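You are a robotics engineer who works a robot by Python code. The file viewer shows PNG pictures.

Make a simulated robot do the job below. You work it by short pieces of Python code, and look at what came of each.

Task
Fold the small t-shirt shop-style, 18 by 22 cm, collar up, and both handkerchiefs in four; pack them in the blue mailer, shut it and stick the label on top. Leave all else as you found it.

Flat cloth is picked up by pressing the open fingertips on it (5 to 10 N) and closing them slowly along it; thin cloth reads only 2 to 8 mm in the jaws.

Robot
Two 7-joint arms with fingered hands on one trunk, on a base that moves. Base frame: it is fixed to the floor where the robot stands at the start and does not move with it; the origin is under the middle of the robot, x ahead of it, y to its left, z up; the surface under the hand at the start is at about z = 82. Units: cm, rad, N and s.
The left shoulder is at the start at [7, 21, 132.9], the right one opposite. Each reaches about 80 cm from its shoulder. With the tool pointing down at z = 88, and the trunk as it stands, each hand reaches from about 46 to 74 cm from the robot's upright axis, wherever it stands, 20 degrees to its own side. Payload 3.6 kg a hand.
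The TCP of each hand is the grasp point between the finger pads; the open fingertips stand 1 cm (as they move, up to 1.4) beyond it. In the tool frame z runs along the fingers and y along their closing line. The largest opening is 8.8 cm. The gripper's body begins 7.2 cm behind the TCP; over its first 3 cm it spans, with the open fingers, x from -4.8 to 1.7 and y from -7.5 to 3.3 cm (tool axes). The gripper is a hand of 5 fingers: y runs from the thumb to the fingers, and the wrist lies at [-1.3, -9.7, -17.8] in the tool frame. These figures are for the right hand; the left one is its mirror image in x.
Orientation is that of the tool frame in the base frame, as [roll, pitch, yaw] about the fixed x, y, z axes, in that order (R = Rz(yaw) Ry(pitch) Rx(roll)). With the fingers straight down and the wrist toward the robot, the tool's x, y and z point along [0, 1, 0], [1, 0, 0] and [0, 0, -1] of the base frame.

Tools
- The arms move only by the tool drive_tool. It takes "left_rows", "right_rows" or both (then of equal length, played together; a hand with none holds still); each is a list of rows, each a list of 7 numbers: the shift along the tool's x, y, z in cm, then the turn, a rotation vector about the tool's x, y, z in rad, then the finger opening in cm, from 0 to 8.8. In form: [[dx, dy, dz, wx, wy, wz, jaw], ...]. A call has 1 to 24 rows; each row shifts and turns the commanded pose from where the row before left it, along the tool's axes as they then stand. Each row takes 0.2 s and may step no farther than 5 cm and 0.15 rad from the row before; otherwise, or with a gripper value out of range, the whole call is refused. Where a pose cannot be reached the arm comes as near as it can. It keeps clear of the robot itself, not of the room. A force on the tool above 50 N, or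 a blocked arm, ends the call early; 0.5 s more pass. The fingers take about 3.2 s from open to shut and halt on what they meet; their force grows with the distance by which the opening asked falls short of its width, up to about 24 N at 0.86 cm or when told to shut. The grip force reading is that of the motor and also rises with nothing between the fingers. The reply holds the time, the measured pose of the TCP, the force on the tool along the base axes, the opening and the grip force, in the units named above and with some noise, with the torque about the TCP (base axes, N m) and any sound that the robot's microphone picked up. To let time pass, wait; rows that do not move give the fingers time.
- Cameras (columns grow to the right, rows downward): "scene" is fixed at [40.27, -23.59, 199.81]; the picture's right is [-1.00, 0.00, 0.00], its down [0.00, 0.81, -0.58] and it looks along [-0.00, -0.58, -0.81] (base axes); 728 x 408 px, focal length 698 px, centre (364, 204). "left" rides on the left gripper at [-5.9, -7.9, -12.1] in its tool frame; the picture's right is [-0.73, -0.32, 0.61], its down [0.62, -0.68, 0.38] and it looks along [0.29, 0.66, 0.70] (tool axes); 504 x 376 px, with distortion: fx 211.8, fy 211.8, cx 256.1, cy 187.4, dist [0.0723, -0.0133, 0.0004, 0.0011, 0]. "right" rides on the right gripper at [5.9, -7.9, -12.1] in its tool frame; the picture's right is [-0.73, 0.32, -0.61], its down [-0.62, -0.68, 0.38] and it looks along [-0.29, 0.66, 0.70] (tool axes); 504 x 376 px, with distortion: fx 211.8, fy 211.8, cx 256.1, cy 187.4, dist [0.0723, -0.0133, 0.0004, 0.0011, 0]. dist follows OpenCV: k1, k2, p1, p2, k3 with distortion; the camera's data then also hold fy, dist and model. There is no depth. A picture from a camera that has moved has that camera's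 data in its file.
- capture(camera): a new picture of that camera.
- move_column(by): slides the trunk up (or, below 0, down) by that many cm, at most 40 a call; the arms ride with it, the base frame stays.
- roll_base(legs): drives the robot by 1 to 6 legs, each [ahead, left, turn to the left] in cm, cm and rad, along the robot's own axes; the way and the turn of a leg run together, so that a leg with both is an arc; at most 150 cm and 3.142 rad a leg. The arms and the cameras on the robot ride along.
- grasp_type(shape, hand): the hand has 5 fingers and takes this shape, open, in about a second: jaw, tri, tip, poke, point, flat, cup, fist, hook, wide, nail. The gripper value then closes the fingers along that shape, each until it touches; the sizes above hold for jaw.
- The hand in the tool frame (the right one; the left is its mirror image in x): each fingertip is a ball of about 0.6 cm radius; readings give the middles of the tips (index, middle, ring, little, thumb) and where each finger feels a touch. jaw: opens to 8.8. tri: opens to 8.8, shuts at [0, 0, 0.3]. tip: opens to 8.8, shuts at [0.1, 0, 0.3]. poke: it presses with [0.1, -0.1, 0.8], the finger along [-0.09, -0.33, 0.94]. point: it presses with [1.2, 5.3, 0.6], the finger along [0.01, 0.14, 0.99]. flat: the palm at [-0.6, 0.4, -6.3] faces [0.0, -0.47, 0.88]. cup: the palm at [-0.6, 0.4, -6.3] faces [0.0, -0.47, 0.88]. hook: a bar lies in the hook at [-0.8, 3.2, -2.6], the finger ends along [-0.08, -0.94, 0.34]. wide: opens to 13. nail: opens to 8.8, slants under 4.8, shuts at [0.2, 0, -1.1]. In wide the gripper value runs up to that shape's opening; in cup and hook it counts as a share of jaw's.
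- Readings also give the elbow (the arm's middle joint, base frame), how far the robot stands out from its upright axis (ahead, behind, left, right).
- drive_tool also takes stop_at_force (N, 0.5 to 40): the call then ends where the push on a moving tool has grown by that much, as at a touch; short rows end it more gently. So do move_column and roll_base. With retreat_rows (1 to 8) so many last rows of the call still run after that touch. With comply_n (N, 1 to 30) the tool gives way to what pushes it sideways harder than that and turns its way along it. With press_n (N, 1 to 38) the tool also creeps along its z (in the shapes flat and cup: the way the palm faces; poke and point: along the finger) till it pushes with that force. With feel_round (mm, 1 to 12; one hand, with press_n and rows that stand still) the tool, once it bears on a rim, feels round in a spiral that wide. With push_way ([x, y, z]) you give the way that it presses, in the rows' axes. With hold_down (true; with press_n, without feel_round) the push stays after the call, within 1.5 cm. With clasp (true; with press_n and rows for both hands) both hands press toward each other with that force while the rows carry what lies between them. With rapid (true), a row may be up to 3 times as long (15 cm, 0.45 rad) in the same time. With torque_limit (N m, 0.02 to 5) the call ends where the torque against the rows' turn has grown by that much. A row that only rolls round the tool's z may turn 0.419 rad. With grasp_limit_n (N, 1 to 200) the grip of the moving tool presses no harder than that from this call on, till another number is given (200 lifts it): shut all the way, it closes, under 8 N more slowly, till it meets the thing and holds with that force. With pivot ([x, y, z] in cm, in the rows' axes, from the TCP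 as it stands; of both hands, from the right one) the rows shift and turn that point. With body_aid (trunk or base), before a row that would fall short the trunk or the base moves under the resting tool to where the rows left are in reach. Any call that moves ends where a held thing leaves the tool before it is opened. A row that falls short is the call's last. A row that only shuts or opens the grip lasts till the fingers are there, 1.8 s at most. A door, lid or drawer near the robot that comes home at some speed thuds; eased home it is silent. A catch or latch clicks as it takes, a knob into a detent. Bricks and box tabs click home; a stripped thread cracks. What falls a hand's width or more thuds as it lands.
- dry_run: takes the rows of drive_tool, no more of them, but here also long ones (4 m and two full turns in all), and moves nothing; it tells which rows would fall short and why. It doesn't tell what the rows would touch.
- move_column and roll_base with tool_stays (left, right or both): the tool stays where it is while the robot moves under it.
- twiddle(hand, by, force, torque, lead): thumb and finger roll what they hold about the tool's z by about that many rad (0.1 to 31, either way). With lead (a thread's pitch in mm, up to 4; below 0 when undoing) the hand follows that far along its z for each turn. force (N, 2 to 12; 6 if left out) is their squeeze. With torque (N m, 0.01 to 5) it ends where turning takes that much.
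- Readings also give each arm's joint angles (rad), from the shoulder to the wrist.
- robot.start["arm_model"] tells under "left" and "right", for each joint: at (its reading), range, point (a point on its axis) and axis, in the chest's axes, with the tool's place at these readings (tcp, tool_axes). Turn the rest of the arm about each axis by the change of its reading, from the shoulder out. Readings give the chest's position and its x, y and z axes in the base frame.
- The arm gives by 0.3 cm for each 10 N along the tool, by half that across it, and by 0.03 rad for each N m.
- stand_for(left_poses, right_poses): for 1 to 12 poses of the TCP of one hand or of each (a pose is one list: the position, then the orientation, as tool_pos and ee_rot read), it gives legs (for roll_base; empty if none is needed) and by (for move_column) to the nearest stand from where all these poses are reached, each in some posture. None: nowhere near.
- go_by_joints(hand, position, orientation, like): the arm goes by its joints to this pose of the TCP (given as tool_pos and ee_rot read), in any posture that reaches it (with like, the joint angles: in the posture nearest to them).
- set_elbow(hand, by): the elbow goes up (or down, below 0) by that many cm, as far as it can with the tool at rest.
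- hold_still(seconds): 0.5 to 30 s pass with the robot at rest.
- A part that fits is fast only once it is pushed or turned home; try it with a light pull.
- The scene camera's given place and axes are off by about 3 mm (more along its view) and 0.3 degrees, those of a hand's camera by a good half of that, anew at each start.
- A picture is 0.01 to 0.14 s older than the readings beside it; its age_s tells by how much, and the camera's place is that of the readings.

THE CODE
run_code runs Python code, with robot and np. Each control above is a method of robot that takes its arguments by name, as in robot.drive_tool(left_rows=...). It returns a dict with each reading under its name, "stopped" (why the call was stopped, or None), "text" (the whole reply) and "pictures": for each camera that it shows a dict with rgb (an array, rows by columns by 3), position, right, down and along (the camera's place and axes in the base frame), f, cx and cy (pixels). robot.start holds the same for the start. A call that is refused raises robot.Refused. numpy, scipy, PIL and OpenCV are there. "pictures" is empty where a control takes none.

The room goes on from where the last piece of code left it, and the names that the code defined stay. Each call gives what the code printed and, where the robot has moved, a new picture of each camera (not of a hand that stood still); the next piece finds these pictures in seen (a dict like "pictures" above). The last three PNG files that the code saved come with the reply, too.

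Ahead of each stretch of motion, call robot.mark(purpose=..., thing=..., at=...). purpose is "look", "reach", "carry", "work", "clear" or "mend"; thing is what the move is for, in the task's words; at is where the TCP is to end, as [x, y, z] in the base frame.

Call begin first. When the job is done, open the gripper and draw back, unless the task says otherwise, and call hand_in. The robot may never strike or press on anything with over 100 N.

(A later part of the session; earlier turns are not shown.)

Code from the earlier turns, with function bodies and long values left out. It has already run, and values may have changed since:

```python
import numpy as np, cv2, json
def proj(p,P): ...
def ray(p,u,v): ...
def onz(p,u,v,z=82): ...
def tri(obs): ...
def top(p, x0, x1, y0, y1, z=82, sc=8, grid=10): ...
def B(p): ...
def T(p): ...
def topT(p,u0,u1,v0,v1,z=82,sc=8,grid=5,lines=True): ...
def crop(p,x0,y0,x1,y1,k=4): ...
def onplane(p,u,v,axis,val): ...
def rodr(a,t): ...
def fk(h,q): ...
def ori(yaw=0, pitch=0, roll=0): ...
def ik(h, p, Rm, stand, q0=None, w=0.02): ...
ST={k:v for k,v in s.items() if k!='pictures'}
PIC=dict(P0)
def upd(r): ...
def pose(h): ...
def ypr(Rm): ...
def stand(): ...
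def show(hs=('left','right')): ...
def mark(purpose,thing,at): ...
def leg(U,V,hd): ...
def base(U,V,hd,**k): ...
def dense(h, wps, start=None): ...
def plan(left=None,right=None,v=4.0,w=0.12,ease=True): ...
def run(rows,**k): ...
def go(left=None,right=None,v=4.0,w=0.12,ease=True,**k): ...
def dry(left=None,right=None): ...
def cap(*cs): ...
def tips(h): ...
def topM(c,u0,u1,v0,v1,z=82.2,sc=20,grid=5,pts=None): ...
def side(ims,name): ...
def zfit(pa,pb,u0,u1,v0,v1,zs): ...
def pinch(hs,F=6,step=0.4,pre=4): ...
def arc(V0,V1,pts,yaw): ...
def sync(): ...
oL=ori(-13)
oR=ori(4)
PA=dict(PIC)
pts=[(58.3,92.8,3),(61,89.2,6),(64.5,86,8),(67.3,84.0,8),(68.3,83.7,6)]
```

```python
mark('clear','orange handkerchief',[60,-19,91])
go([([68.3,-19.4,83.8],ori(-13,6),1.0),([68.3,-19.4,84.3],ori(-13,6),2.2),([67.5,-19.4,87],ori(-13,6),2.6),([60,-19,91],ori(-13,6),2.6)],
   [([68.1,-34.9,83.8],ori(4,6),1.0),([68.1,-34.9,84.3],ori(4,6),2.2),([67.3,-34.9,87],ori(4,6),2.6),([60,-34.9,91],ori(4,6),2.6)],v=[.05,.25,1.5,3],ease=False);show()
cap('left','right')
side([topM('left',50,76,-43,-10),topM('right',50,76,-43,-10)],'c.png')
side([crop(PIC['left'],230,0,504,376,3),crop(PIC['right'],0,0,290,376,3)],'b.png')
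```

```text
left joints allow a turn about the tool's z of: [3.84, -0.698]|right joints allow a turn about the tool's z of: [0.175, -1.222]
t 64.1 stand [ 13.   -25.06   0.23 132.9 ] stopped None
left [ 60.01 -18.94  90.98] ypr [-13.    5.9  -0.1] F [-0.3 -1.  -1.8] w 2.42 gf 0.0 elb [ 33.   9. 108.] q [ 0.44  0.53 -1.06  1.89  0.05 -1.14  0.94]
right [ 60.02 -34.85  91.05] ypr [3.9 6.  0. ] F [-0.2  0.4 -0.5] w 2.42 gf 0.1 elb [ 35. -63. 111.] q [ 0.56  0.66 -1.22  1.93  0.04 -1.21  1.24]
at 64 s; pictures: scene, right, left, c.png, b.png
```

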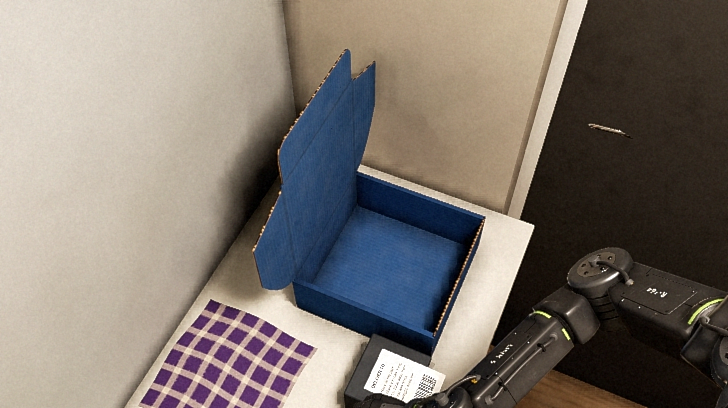

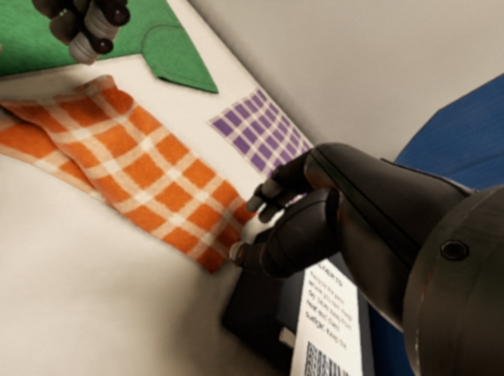

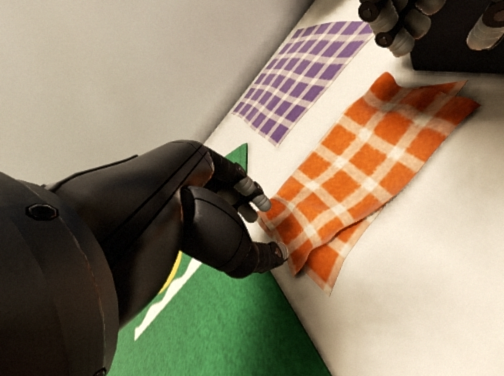

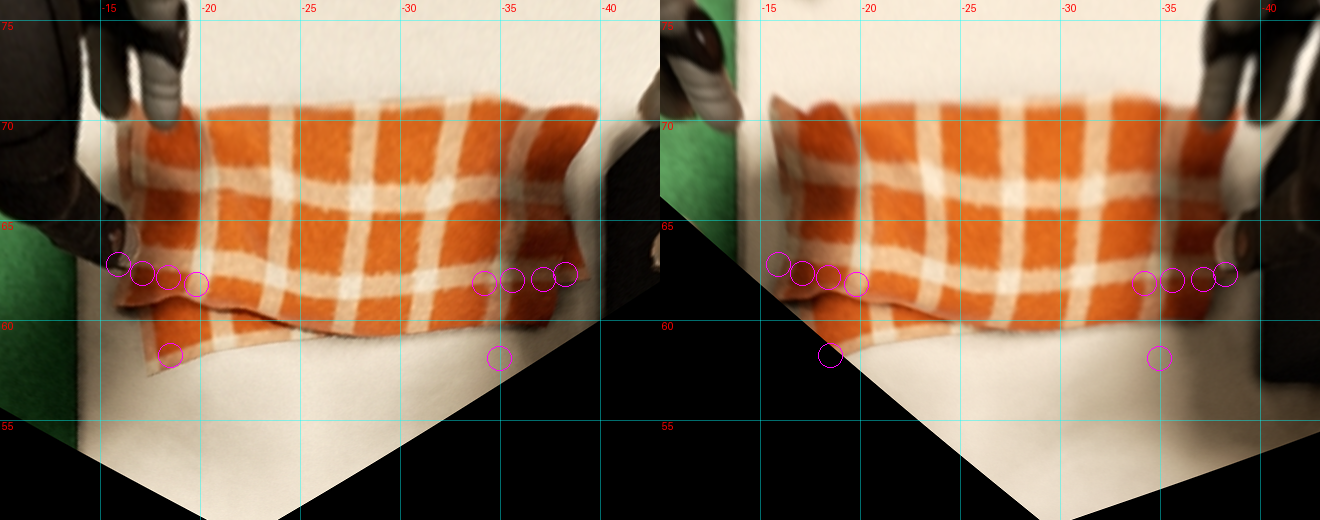

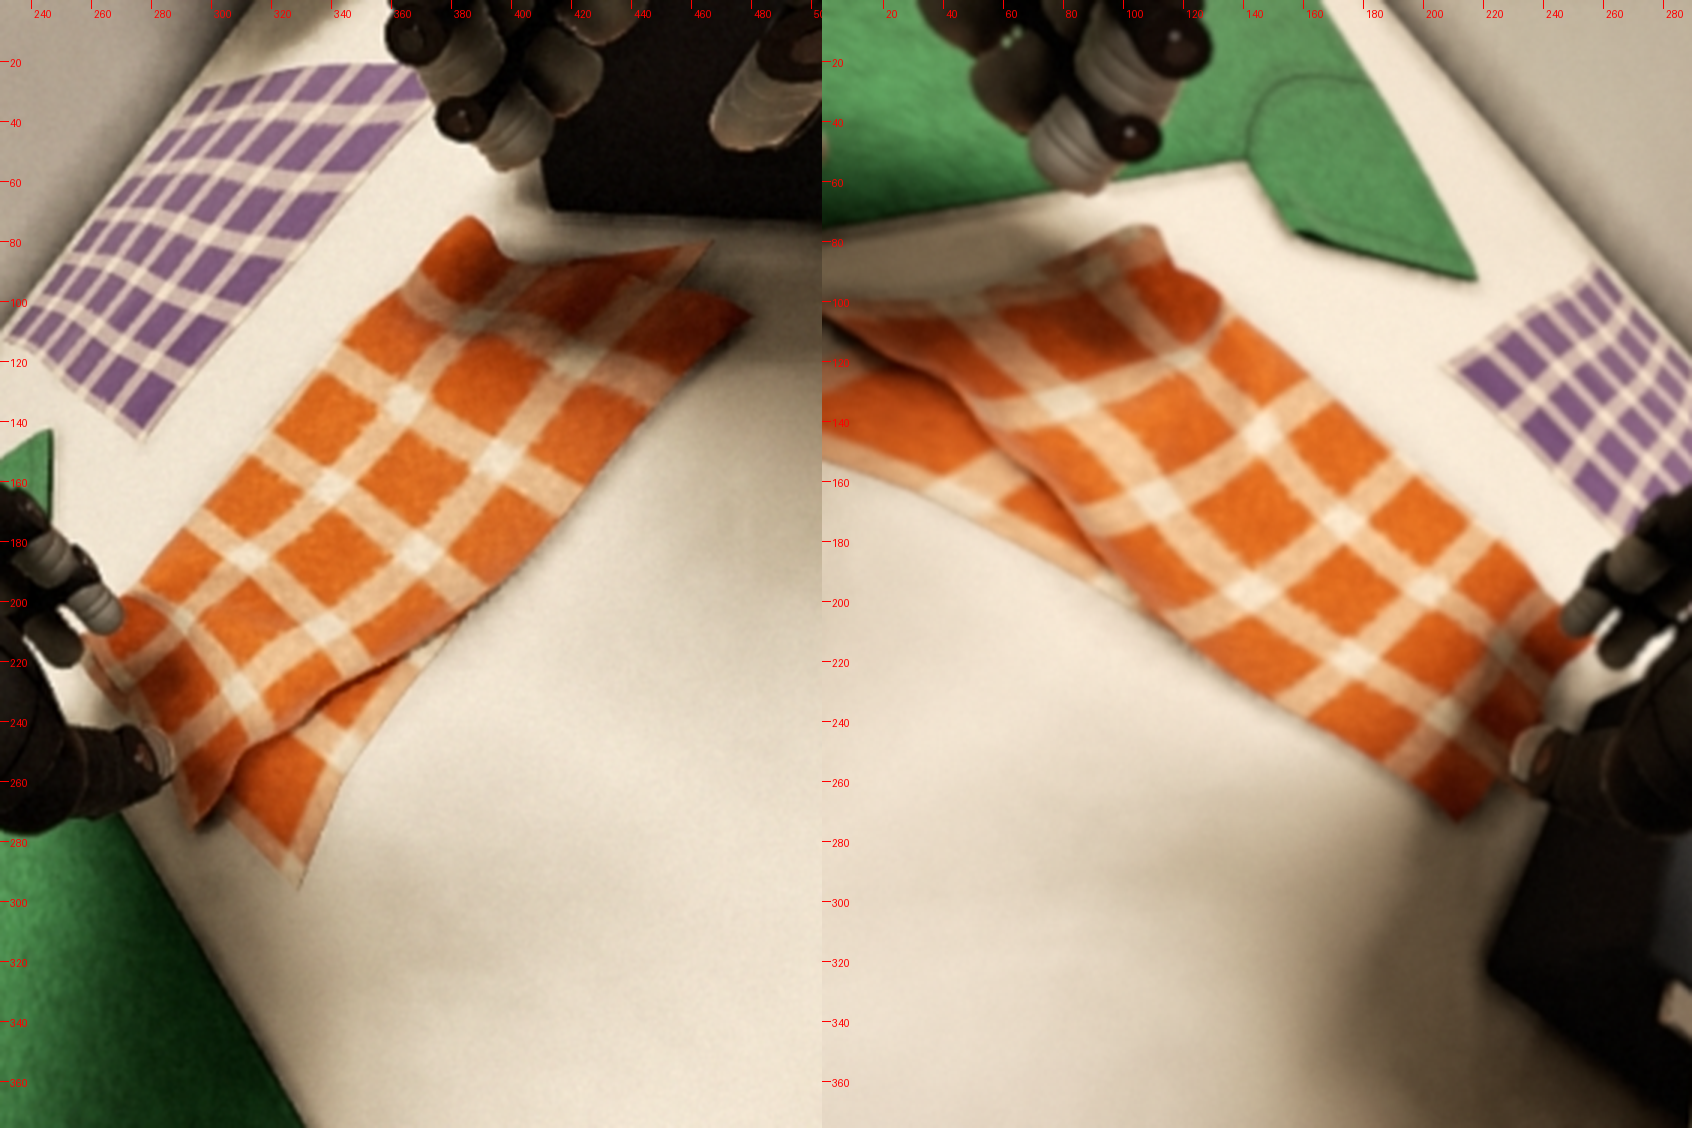

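```python
mark('mend','orange handkerchief',[61,-35,83])
oR=ori(4)
go(None,[([61,-35.1,86],oR,2.1),([60.95,-35.1,83.4],oR,2.1)],v=[2,1.2])
pinch(['right'],step=.35,pre=3);show(['right'])
go(None,[([61.5,-35,86],oR,0),([64.5,-34.8,89],ori(4,4),0)],v=1.6);show(['right'])
cap('left','right')
side([crop(PIC['left'],230,0,504,376,3),crop(PIC['right'],0,0,290,376,3)],'b.png')
```

```text
right joints allow a turn about the tool's z of: [0.524, -0.873]
right joints allow a turn about the tool's z of: [0.524, -0.873]
t 69.4 stand [ 13.   -25.06   0.23 132.88] stopped None
right [ 60.96 -35.03  82.96] ypr [4.  0.2 0.2] F [0.3 0.5 5.2] w 0.31 gf 24.2 elb [ 35. -60. 110.] q [ 0.54  0.56 -1.26  1.62  0.08 -1.02  1.22]
right joints allow a turn about the tool's z of: [0.349, -0.873]
t 71.1 stand [ 13.   -25.06   0.23 132.87] stopped None
right [ 64.52 -34.86  88.75] ypr [4.3 3.8 0. ] F [-0.7  0.1  0. ] w 0.18 gf 23.0 elb [ 37. -60. 111.] q [ 0.62  0.58 -1.2   1.71  0.13 -1.1   1.16]
at 71 s; pictures: scene, right, b.png
```

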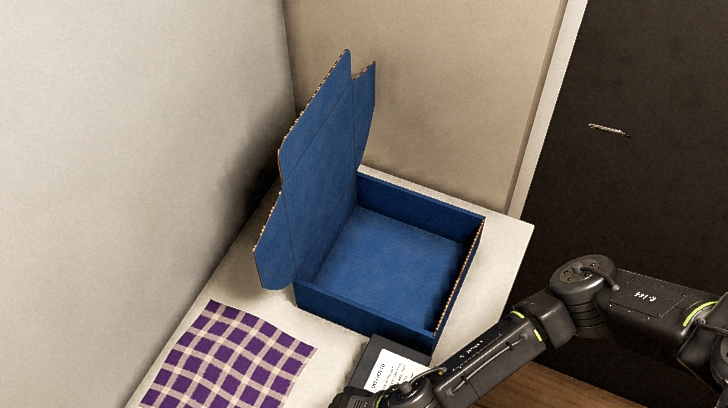

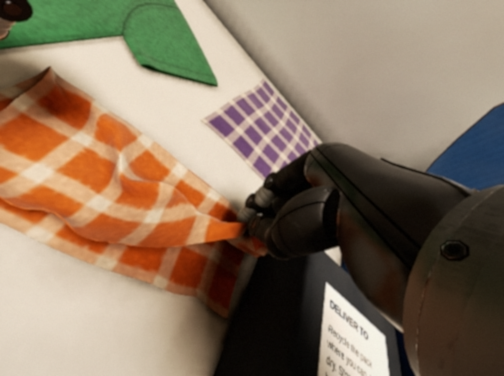

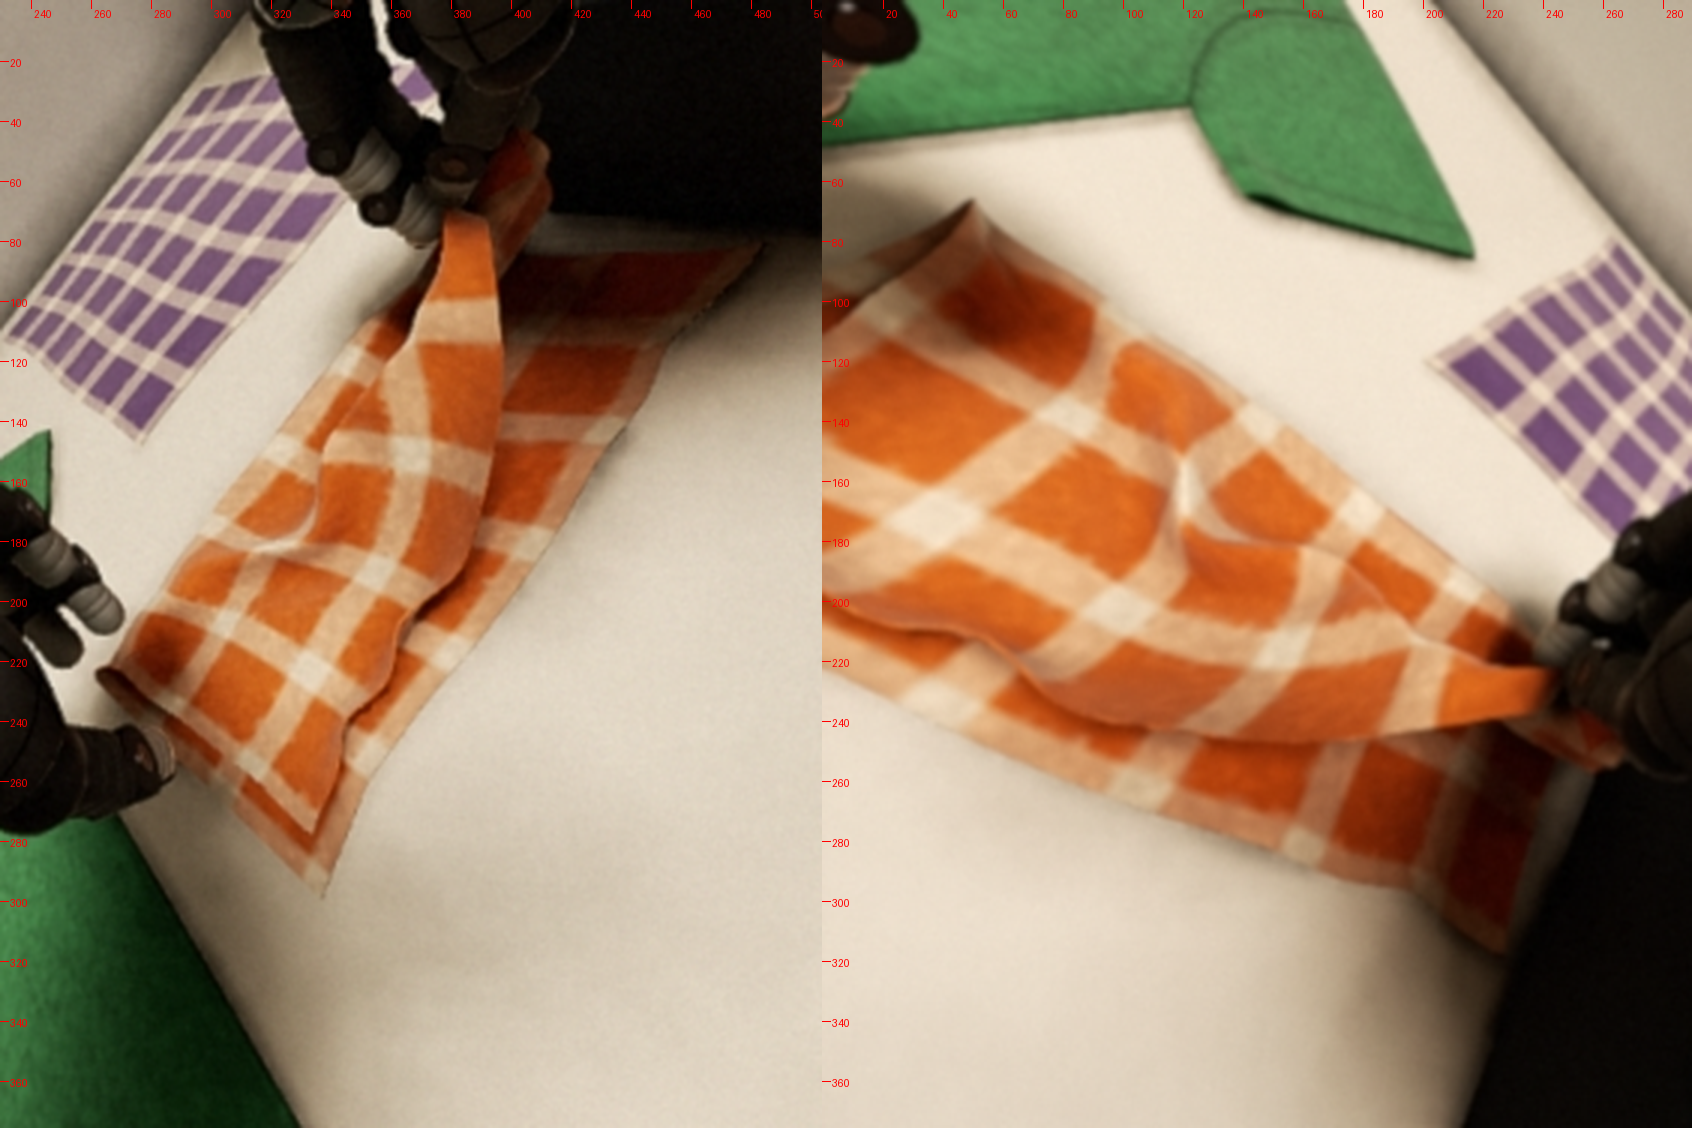

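```python
side([topM('left',52,76,-43,-10),topM('right',52,76,-43,-10)],'c.png')
side([crop(PIC['left'],340,30,440,130,7),crop(PIC['right'],190,180,290,280,7)],'b.png')
```

```text
at 71 s; pictures: c.png, b.png
```

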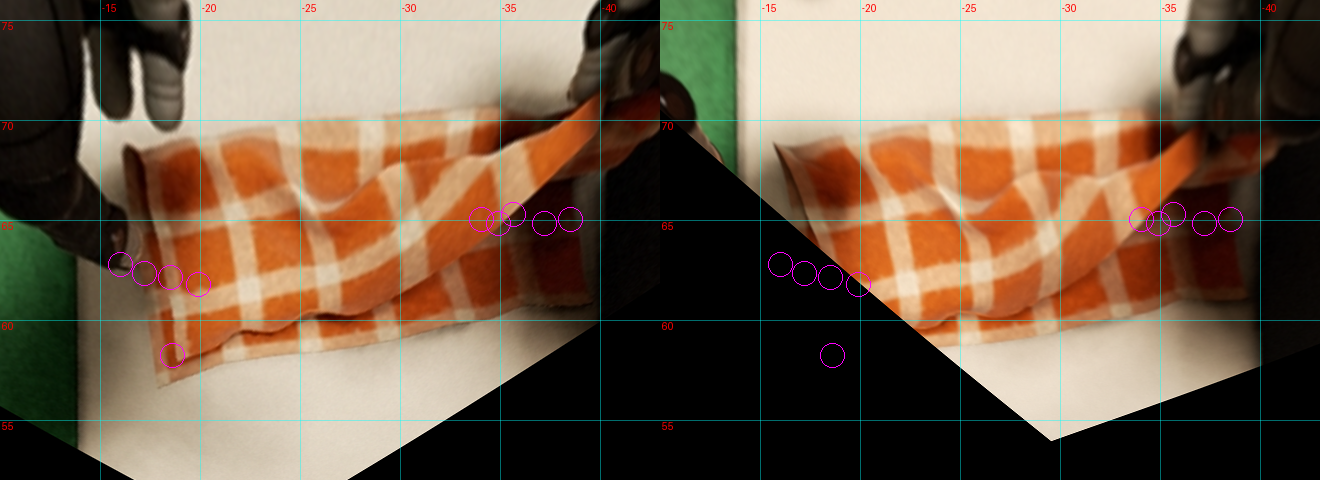

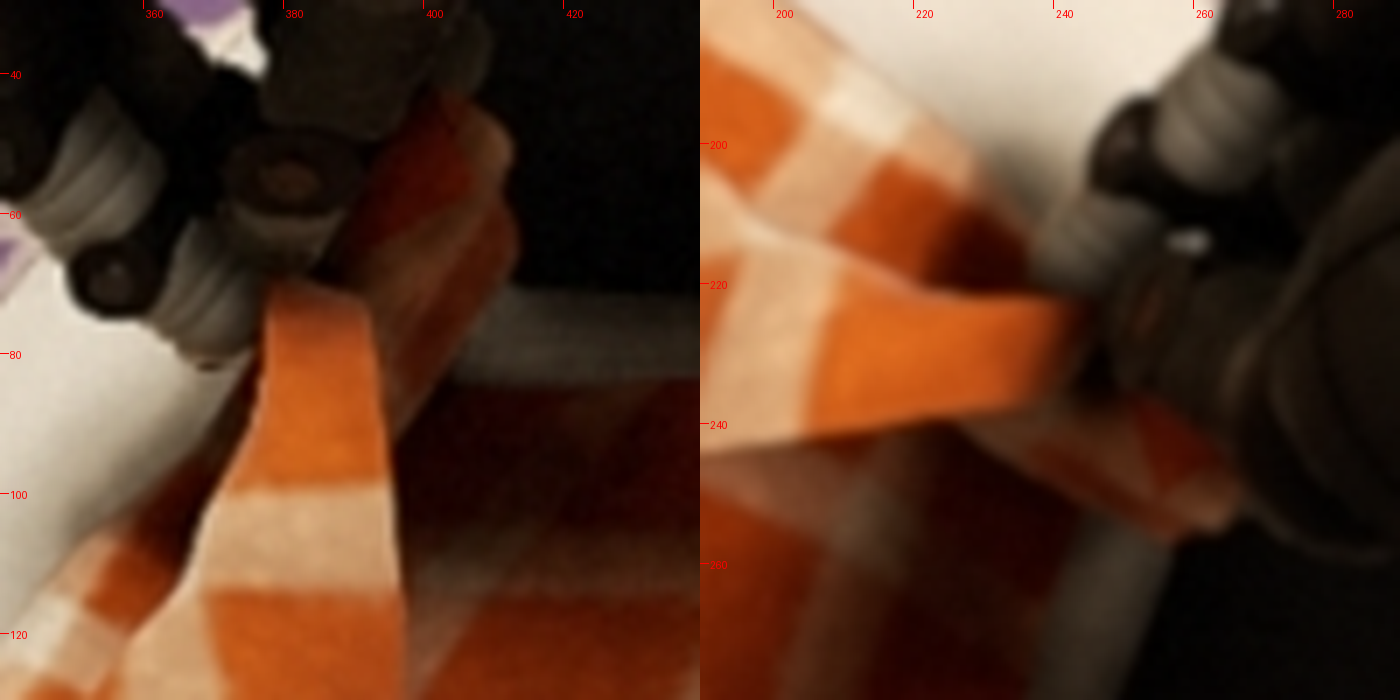

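```python
mark('mend','orange handkerchief',[61.6,-36,83.8])
def ext(h,p,Rm):
    sx=1 if h=='right' else -1
    pts=np.array([[-4.2,.6,-1],[-4.8,2,-5],[-4.8,3.3,-7.2],[-4.8,-3,-7.2],[5.9,-7.9,-12.1],[-1.3,-9.7,-17.8]])*[sx,1,1]
    return np.array(p)+pts@Rm.T
oR2=ori(14,0,-12);print(ext('right',[61.6,-36,83.8],oR2))
go(None,[([69.5,-35,91],ori(6,6,-2),0),([72,-35.2,91],ori(8,6,-4),0)],v=1.6)
cap('left','right')
side([topM('left',52,80,-43,-10),topM('right',52,80,-43,-10)],'c.png')
```

```text
[[ 63.13 -39.64  85.65]
 [ 64.42 -39.06  89.69]
 [ 65.58 -38.3   91.84]
 [ 59.46 -39.83  91.84]
 [ 51.93 -29.87  94.41]
 [ 51.6  -35.99 101.48]]
right joints allow a turn about the tool's z of: [0.524, -1.92]
at 73 s; pictures: scene, right, c.png
```

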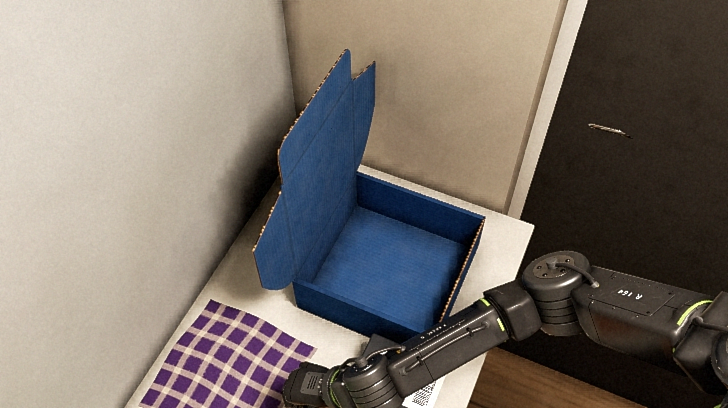

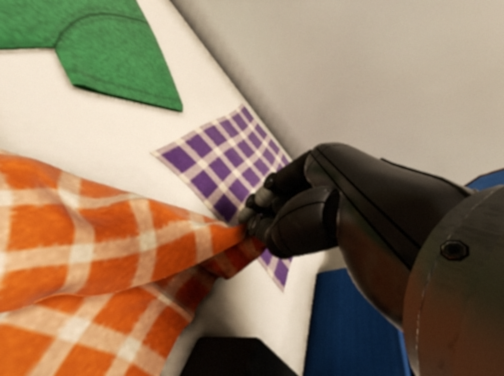

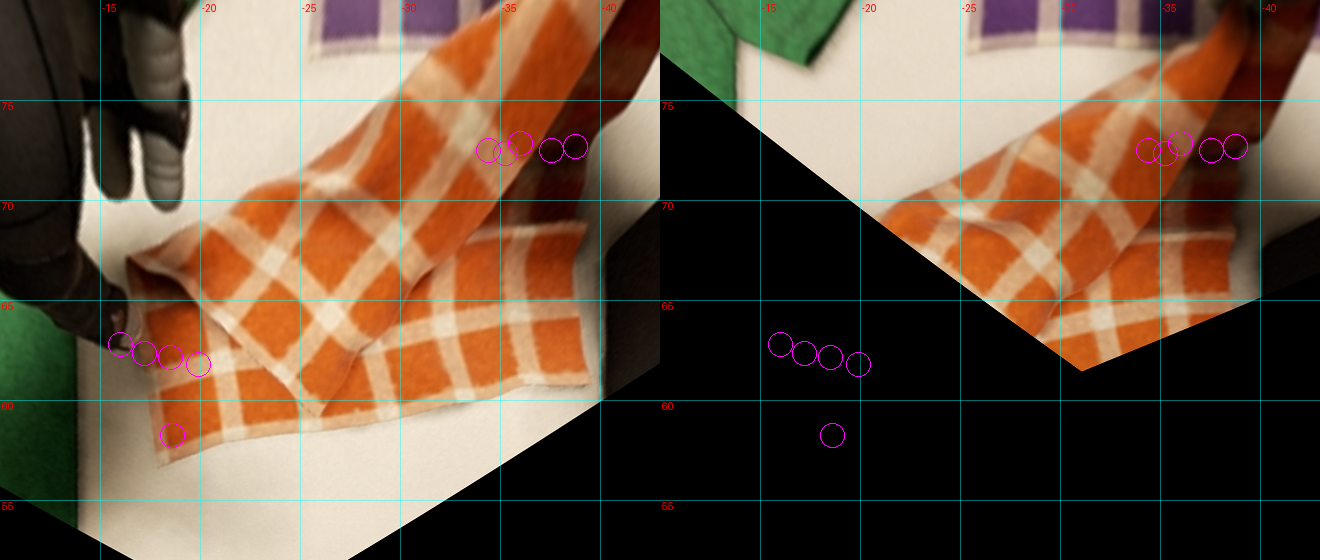

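```python
mark('mend','orange handkerchief',[58.6,-20.3,83.4])
o=ori(8,6,0)
go(None,[([75,-35.2,86],o,0),([75,-35.2,85.8],o,1.2),([75,-35.2,86.2],o,2.1)],v=[1.6,.1,.2],ease=False)
oL=ori(-5);oR=ori(12)
go([([59.3,-19.6,89],ori(-9,3),2.1),([58.8,-20.2,87],oL,2.1),([58.6,-20.3,85.3],oL,2.1)],[([72,-35,90],ori(10,3),2.1),([63,-35,89.5],oR,2.1),([61.4,-35,85.3],oR,2.1)],v=2.8);show()
cap('left','right')
side([topM('left',52,80,-43,-10),topM('right',52,80,-43,-10)],'c.png')
```

```text
right joints allow a turn about the tool's z of: [1.396, -0.524]
left joints allow a turn about the tool's z of: [2.967, -0.349]|right joints allow a turn about the tool's z of: [0.524, -0.873]
t 78.4 stand [ 13.   -25.06   0.23 132.87] stopped None
left [ 58.62 -20.21  85.28] ypr [-5.3  0.1 -0.1] F [-0.4 -0.6  0.1] w 2.05 gf 0.0 elb [ 32.   6. 106.] q [ 0.38  0.41 -1.06  1.71 -0.02 -1.17  1.04]
right [ 61.4  -34.94  85.35] ypr [11.5 -0.  -0.1] F [0.1 0.4 0.4] w 1.96 gf 0.1 elb [ 36. -61. 111.] q [ 0.59  0.61 -1.27  1.69  0.19 -0.99  1.08]
at 78 s; pictures: scene, right, left, c.png
```

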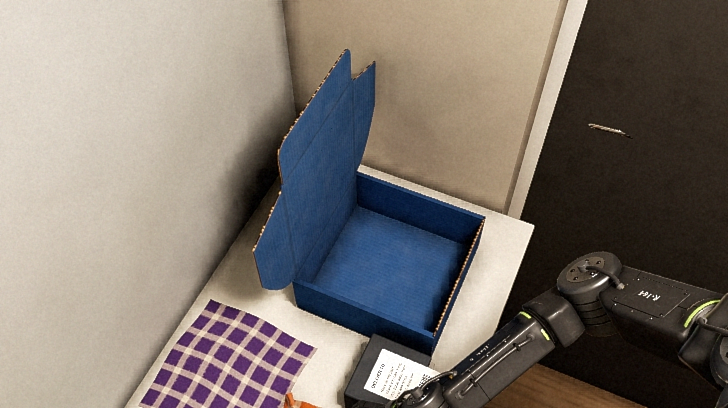

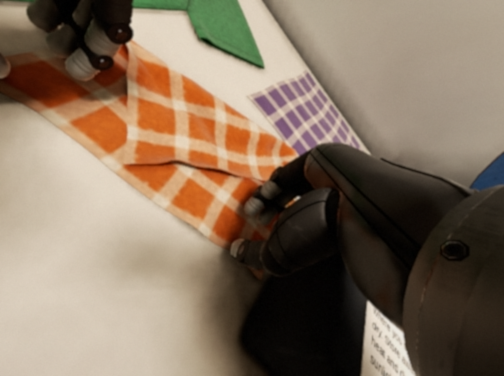

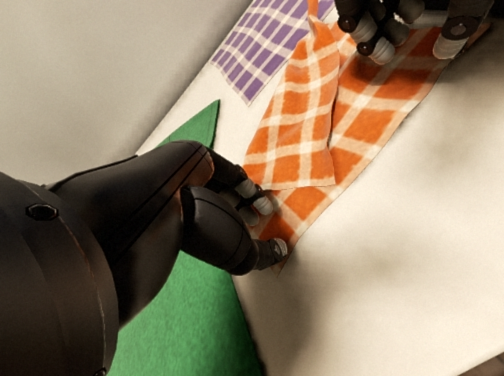

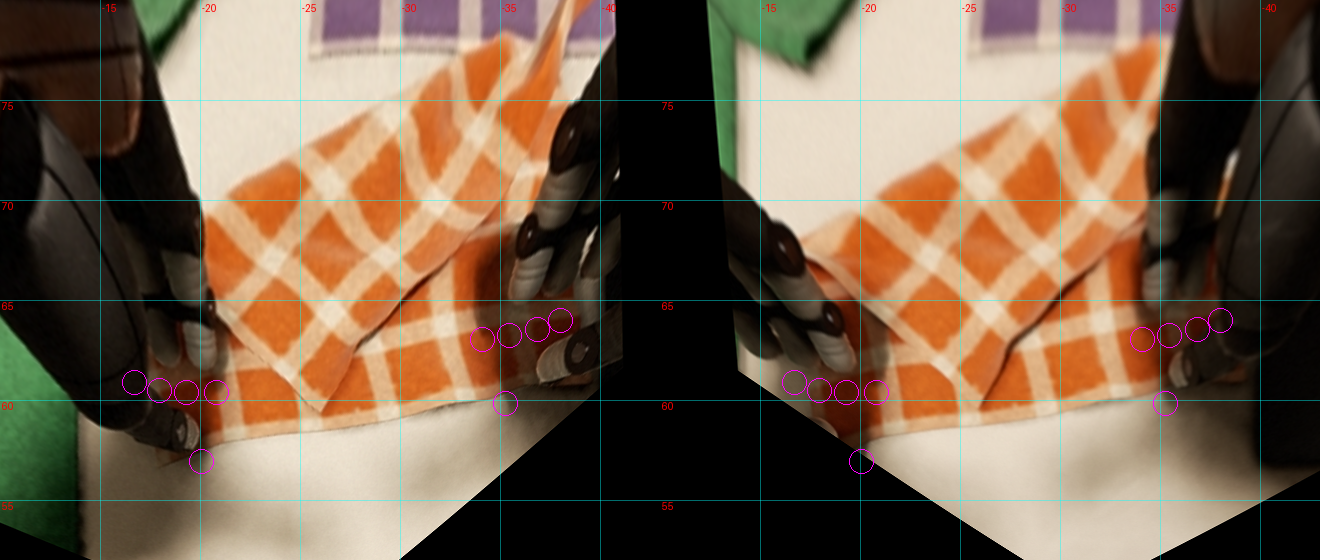

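```python
go([([58.7,-20.3,83.4],oL,2.1)],[([61.45,-35,83.4],oR,2.1)],v=1.2)
pinch(['left','right'],step=.35,pre=3);show()
Lw=[([59.3,-20.1,87],ori(-7,4),0),([62,-19.6,96],ori(-13,18),0),([62.5,-19.5,105.5],ori(-15,30),0)]
Rw=[([61.7,-34.9,87],ori(10,4),0),([62.3,-34.5,96],ori(4,18),0),([62.5,-34.5,105.5],ori(2,30),0)]
dry(Lw,Rw)
go(Lw,Rw,v=2.4);show()
cap('left','right')
side([crop(PIC['left'],130,0,504,376,2),crop(PIC['right'],0,0,380,376,2)],'b.png')
```

```text
left joints allow a turn about the tool's z of: [2.618, -0.698]|right joints allow a turn about the tool's z of: [0.698, -0.698]
left joints allow a turn about the tool's z of: [1.047, -0.698]|right joints allow a turn about the tool's z of: [0.698, -0.698]|stopped in row 8 (right hand): the held thing left the tool; the commanded pose is now the measured one
STOP stopped in row 8 (right hand): the held thing left the tool; the commanded pose is now the measured one
t 82.4 stand [ 13.   -25.06   0.23 132.86] stopped stopped in row 8 (right hand): the held thing left the tool; the commanded pose is now the measured one
left [ 58.72 -20.34  82.94] ypr [-4.7  0.4 -0.2] F [-1.  -0.4  1.8] w 0.62 gf 17.9 elb [ 32.   5. 106.] q [ 0.36  0.38 -1.07  1.62 -0.06 -1.1   1.06]
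right [ 61.51 -35.02  82.93] ypr [12.  -0.1  0. ] F [0.  0.7 1.4] w 0.53 gf 19.3 elb [ 36. -61. 110.] q [ 0.57  0.58 -1.27  1.6   0.16 -0.92  1.07]
every row is in reach
left fingertips at the last pose, as now bent (base frame): [[48.8, -45.0, 105.6], [49.4, -43.8, 105.6], [50.1, -42.6, 105.6], [50.7, -41.4, 106.6], [48.1, -44.0, 105.2]]
right fingertips at the last pose, as now bent (base frame): [[42.8, -57.5, 105.6], [42.3, -58.8, 105.6], [41.4, -59.9, 105.7], [40.6, -61.0, 106.6], [42.0, -57.7, 105.4]]
left joints allow a turn about the tool's z of: [5.236, -0.873]|right joints allow a turn about the tool's z of: [0.698, -5.236]
t 85.2 stand [ 13.   -25.06   0.23 132.95] stopped None
left [ 62.56 -19.52 105.46] ypr [-14.9  29.9   0. ] F [ 0.3 -2.  -1.1] w 0.04 gf 24.4 elb [ 33.  11. 110.] q [ 0.44  0.61 -0.96  2.2  -0.19 -1.13  0.98]
right [ 62.48 -34.46 105.47] ypr [ 2.  30.  -0.1] F [-0.7  0.7 -0.2] w 0.0 gf 3.0 elb [ 35. -63. 112.] q [ 0.54  0.68 -1.1   2.24 -0.3  -1.37  1.23]
at 86 s; pictures: scene, right, left, b.png
```

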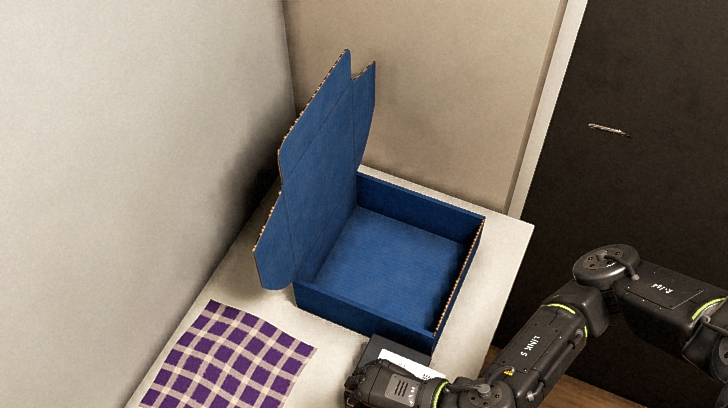

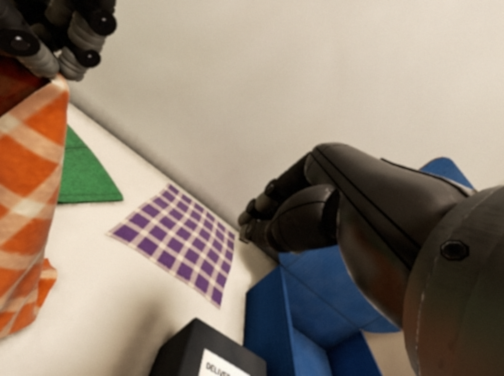

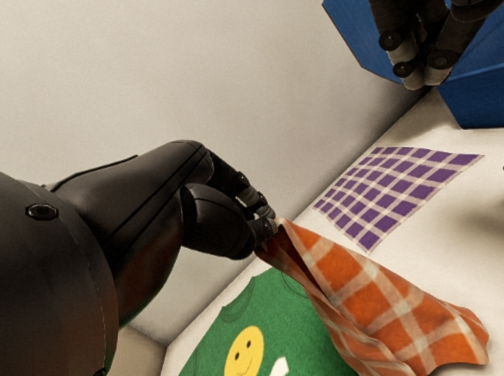

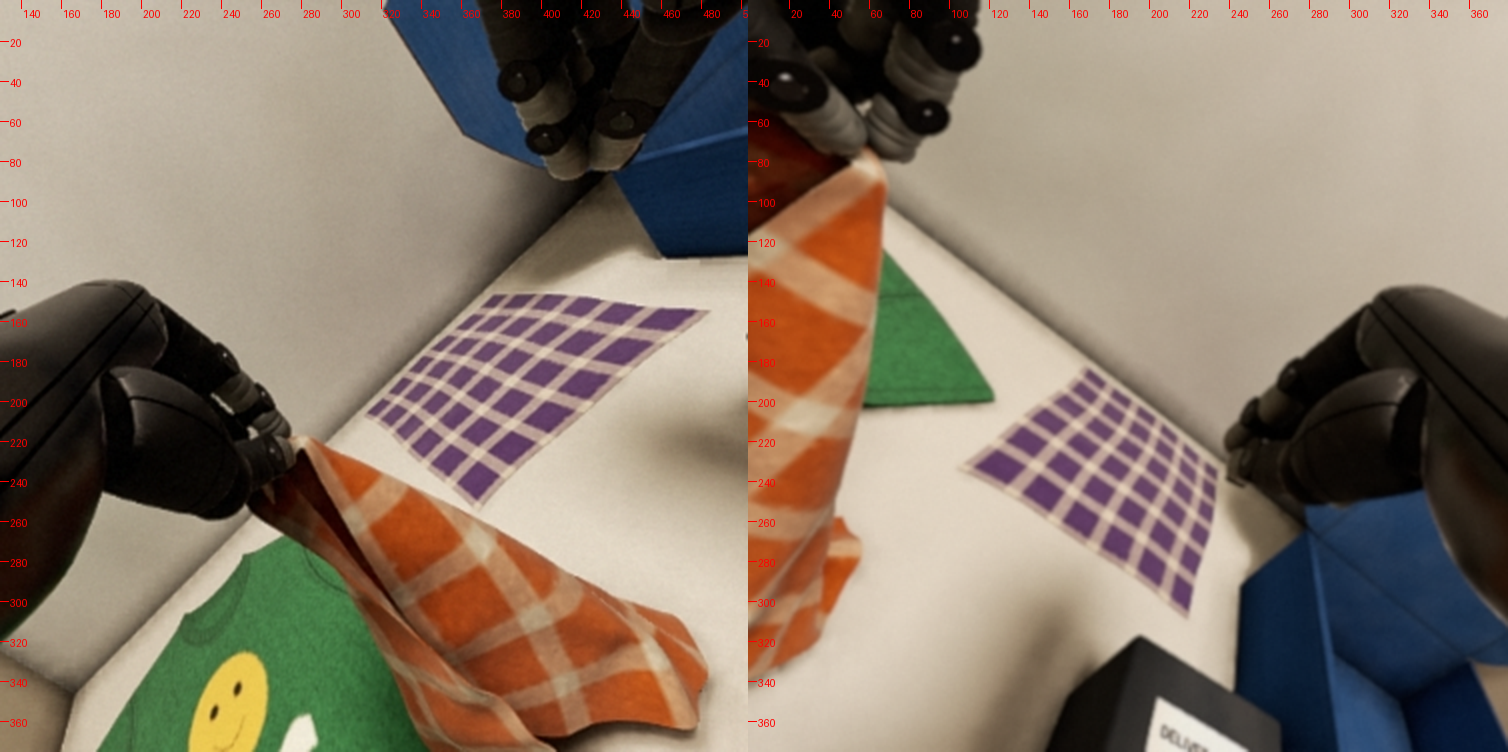

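```python
class Halt(Exception): pass
_run=run
def run(rows,okstop=False,**k):
    r=_run(rows,**k)
    if r['stopped'] and not okstop: show(); raise Halt(r['stopped'])
    return r
mark('mend','orange handkerchief',[61,-32,94])
go(None,[([61,-32,94],ori(45,8),3.5)],v=3);show()
cap('left','right')
crop(PIC['right'],0,0,330,376,3).save('b.png')
```

```text
right joints allow a turn about the tool's z of: [0.873, -0.349]
t 88.5 stand [ 13.   -25.06   0.23 132.85] stopped None
left [ 62.52 -19.51 105.44] ypr [-14.9  29.9   0. ] F [ 0.3 -1.5 -1.2] w 0.04 gf 24.1 elb [ 33.  11. 110.] q [ 0.44  0.61 -0.96  2.2  -0.18 -1.13  0.98]
right [ 60.95 -31.99  93.98] ypr [44.9  8.5  0.1] F [-0.4  0.1  0.3] w 3.17 gf 0.0 elb [ 39. -66. 118.] q [ 0.85  0.79 -1.43  1.88  0.57 -0.64  0.57]
at 89 s; pictures: scene, right, b.png
```

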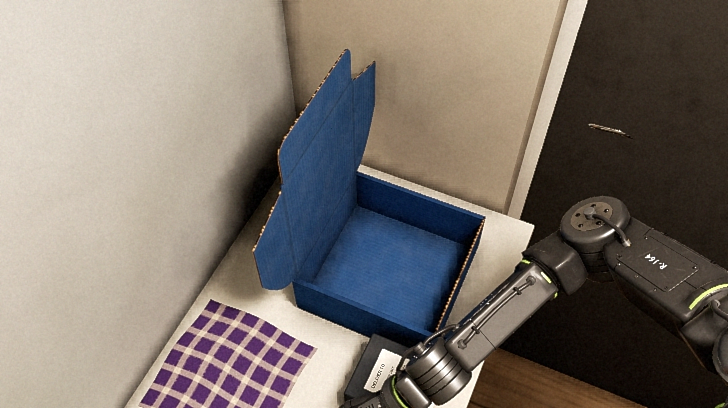

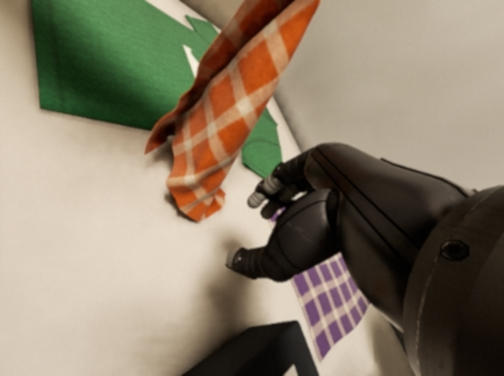

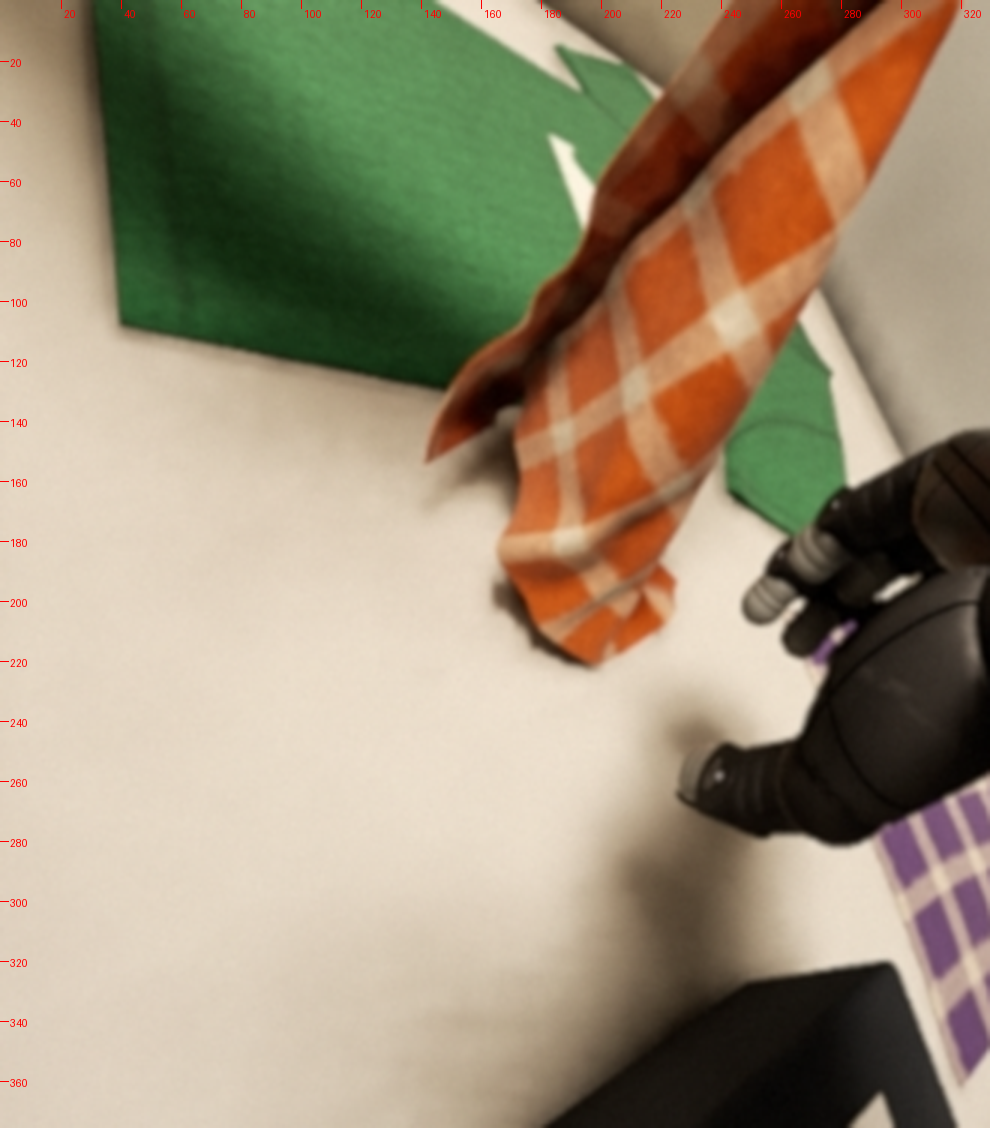

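```python
PA=dict(PIC)
mark('mend','orange handkerchief',[66,-20,115])
Lw=[([66,-20,115],ori(-15,42),0)]
dry(Lw)
go(Lw,None,v=2);show(['left'])
upd(robot.hold_still(seconds=0.7))
cap('left','right')
side([crop(PIC['left'],200,150,504,376,3),crop(PIC['right'],60,0,360,260,3)],'b.png')
```

```text
every row is in reach
left fingertips at the last pose, as now bent (base frame): [[51.8, -47.0, 115.3], [52.1, -45.4, 115.0], [52.9, -44.3, 115.0], [53.2, -43.0, 115.9], [51.1, -46.1, 114.9]]
left joints allow a turn about the tool's z of: [5.411, -0.873]
t 91.7 stand [ 13.   -25.06   0.23 132.81] stopped None
left [ 66.04 -20.05 115.05] ypr [-15.2  42.2  -0.1] F [ 0.5 -1.8 -1.1] w 0.02 gf 24.7 elb [ 36.  11. 111.] q [ 0.58  0.58 -0.9   2.24 -0.2  -1.12  0.97]
at 93 s; pictures: scene, left, b.png
```

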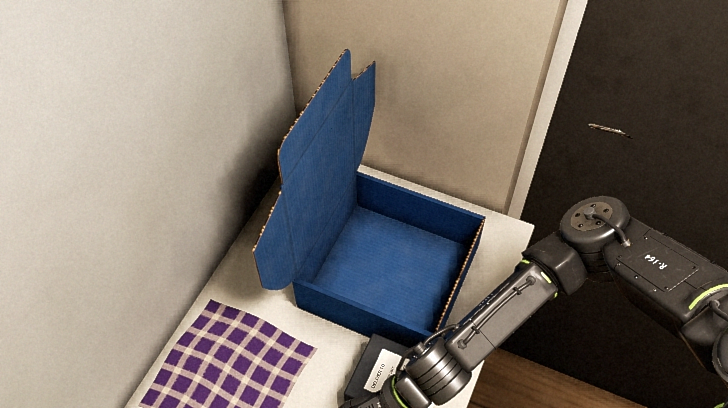

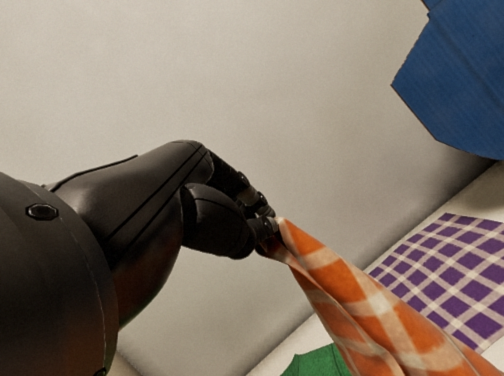

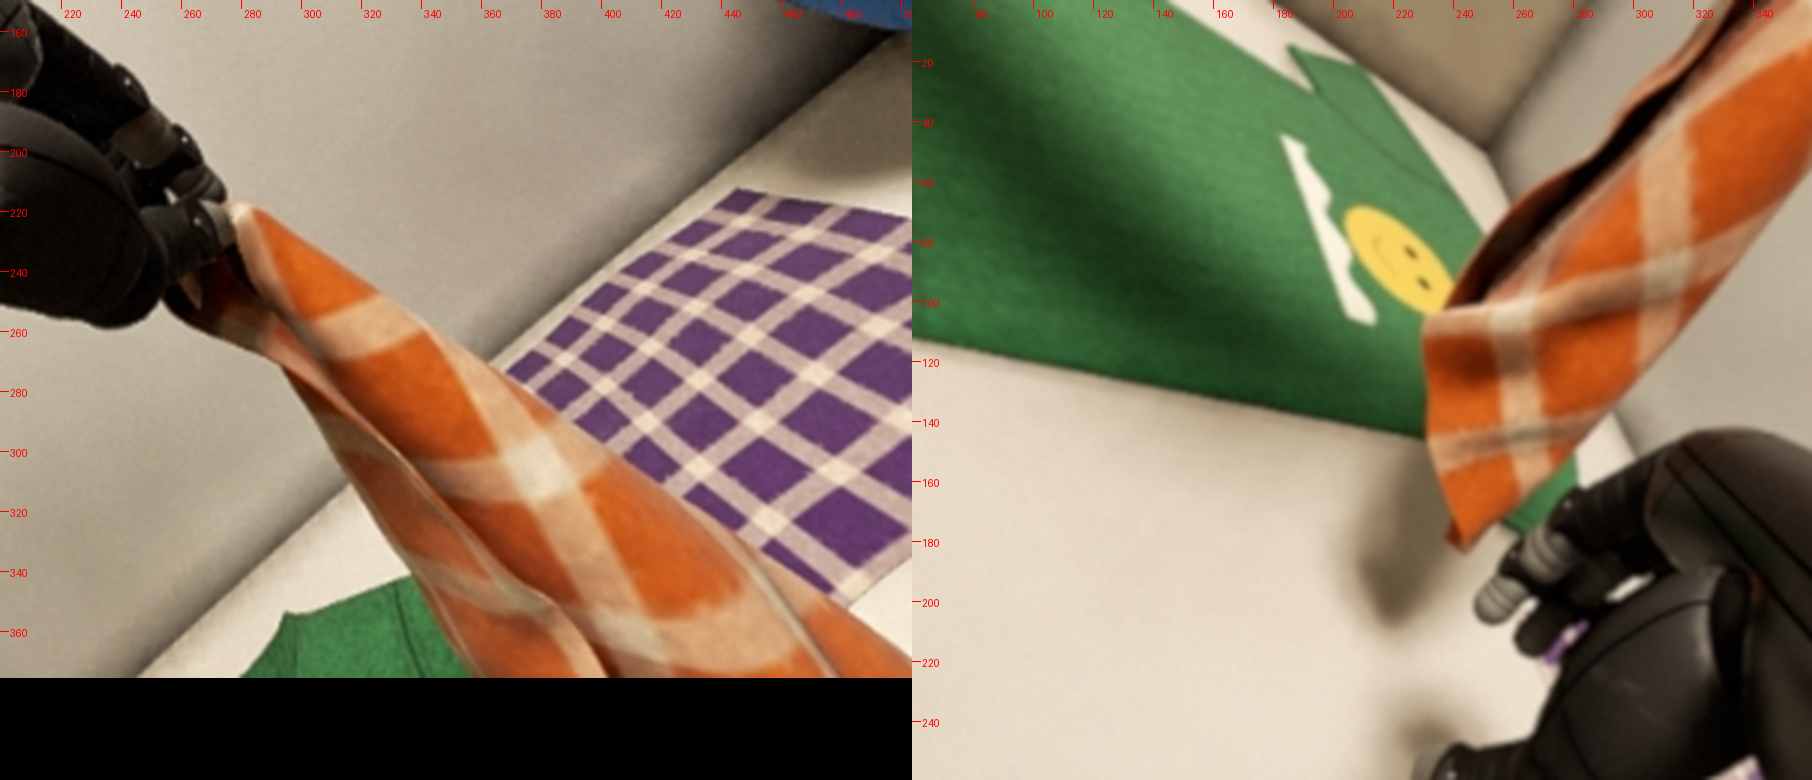

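```python
PB=dict(PIC)
for o,p in [(ori(-55,0,60),[58,-25,93]),(ori(-70,0,60),[57,-23,93]),(ori(-45,0,50),[59,-26,93]),(ori(-70,20,60),[57,-23,95])]:
    q,e,pts=ik('right',p,o,stand(),np.array(ST['right_joint angles']));print(q,round(e,2),pts[3],pts[5])
    dry(None,[(p,o,5)])
```

```text
[-0.22 -0.03 -0.62  1.78 -1.1  -0.83  2.33] 0.0 [ 15.56 -43.27 102.48] [ 39.32 -26.26 100.81]
every row is in reach
right fingertips at the last pose, as now bent (base frame): [[42.9, -49.3, 93.2], [42.2, -49.5, 91.9], [41.2, -49.7, 91.0], [39.8, -50.1, 90.3], [41.8, -44.8, 92.8]]
[-0.22 -0.23 -0.66  1.61 -1.4  -1.05  2.56] 0.0 [ 15.67 -37.32 103.57] [ 38.63 -19.38 100.81]
every row is in reach
right fingertips at the last pose, as now bent (base frame): [[42.3, -47.3, 93.2], [41.5, -47.2, 91.9], [40.5, -47.2, 91.0], [39.0, -47.2, 90.3], [42.4, -42.6, 92.8]]
[-0.19 -0.01 -0.54  1.87 -0.7  -0.84  1.81] 0.0 [ 16.68 -44.07 102.28] [ 41.95 -29.36 103.47]
every row is in reach
right fingertips at the last pose, as now bent (base frame): [[43.8, -50.5, 93.1], [42.9, -50.8, 91.9], [41.9, -51.3, 91.2], [40.4, -51.9, 90.9], [41.8, -46.2, 92.7]]
[-0.2  -0.25 -0.69  1.5  -1.73 -1.13  2.54] 0.0 [ 16.3 -36.6 103.7] [ 37.91 -17.42  99.02]
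every row is in reach
right fingertips at the last pose, as now bent (base frame): [[42.3, -47.1, 95.9], [41.5, -47.4, 94.7], [40.5, -47.8, 93.9], [39.0, -47.9, 93.4], [42.3, -42.8, 94.0]]
at 97 s; pictures: scene
```

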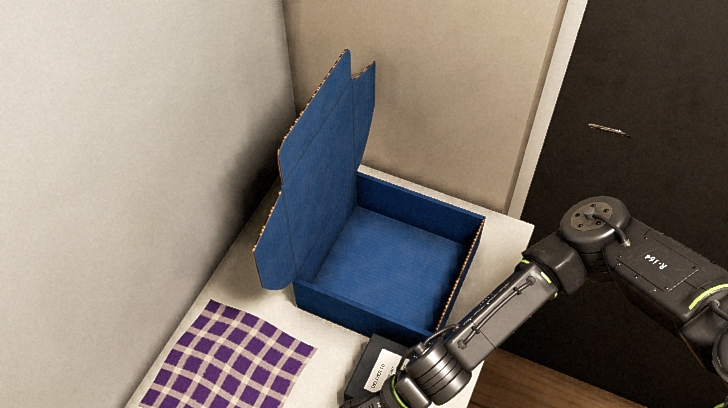

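```python
mark('mend','orange handkerchief',[56.5,-24,94])
go(None,[([56.5,-24,94],ori(-65,0,55),4.5)],v=3,w=.13);show(['right'])
cap('left','right')
crop(PIC['right'],60,0,460,330,3).save('b.png')
```

```text
right joints allow a turn about the tool's z of: [0.175, -5.236]
t 101.9 stand [ 13.   -25.06   0.23 132.88] stopped None
right [ 56.45 -23.97  93.94] ypr [-65.    0.2  54.9] F [-0.5 -0.3  0.4] w 4.31 gf 0.2 elb [ 19. -43. 102.] q [-0.12 -0.02 -0.83  1.77 -1.12 -1.25  2.41]
at 103 s; pictures: scene, right, b.png
```

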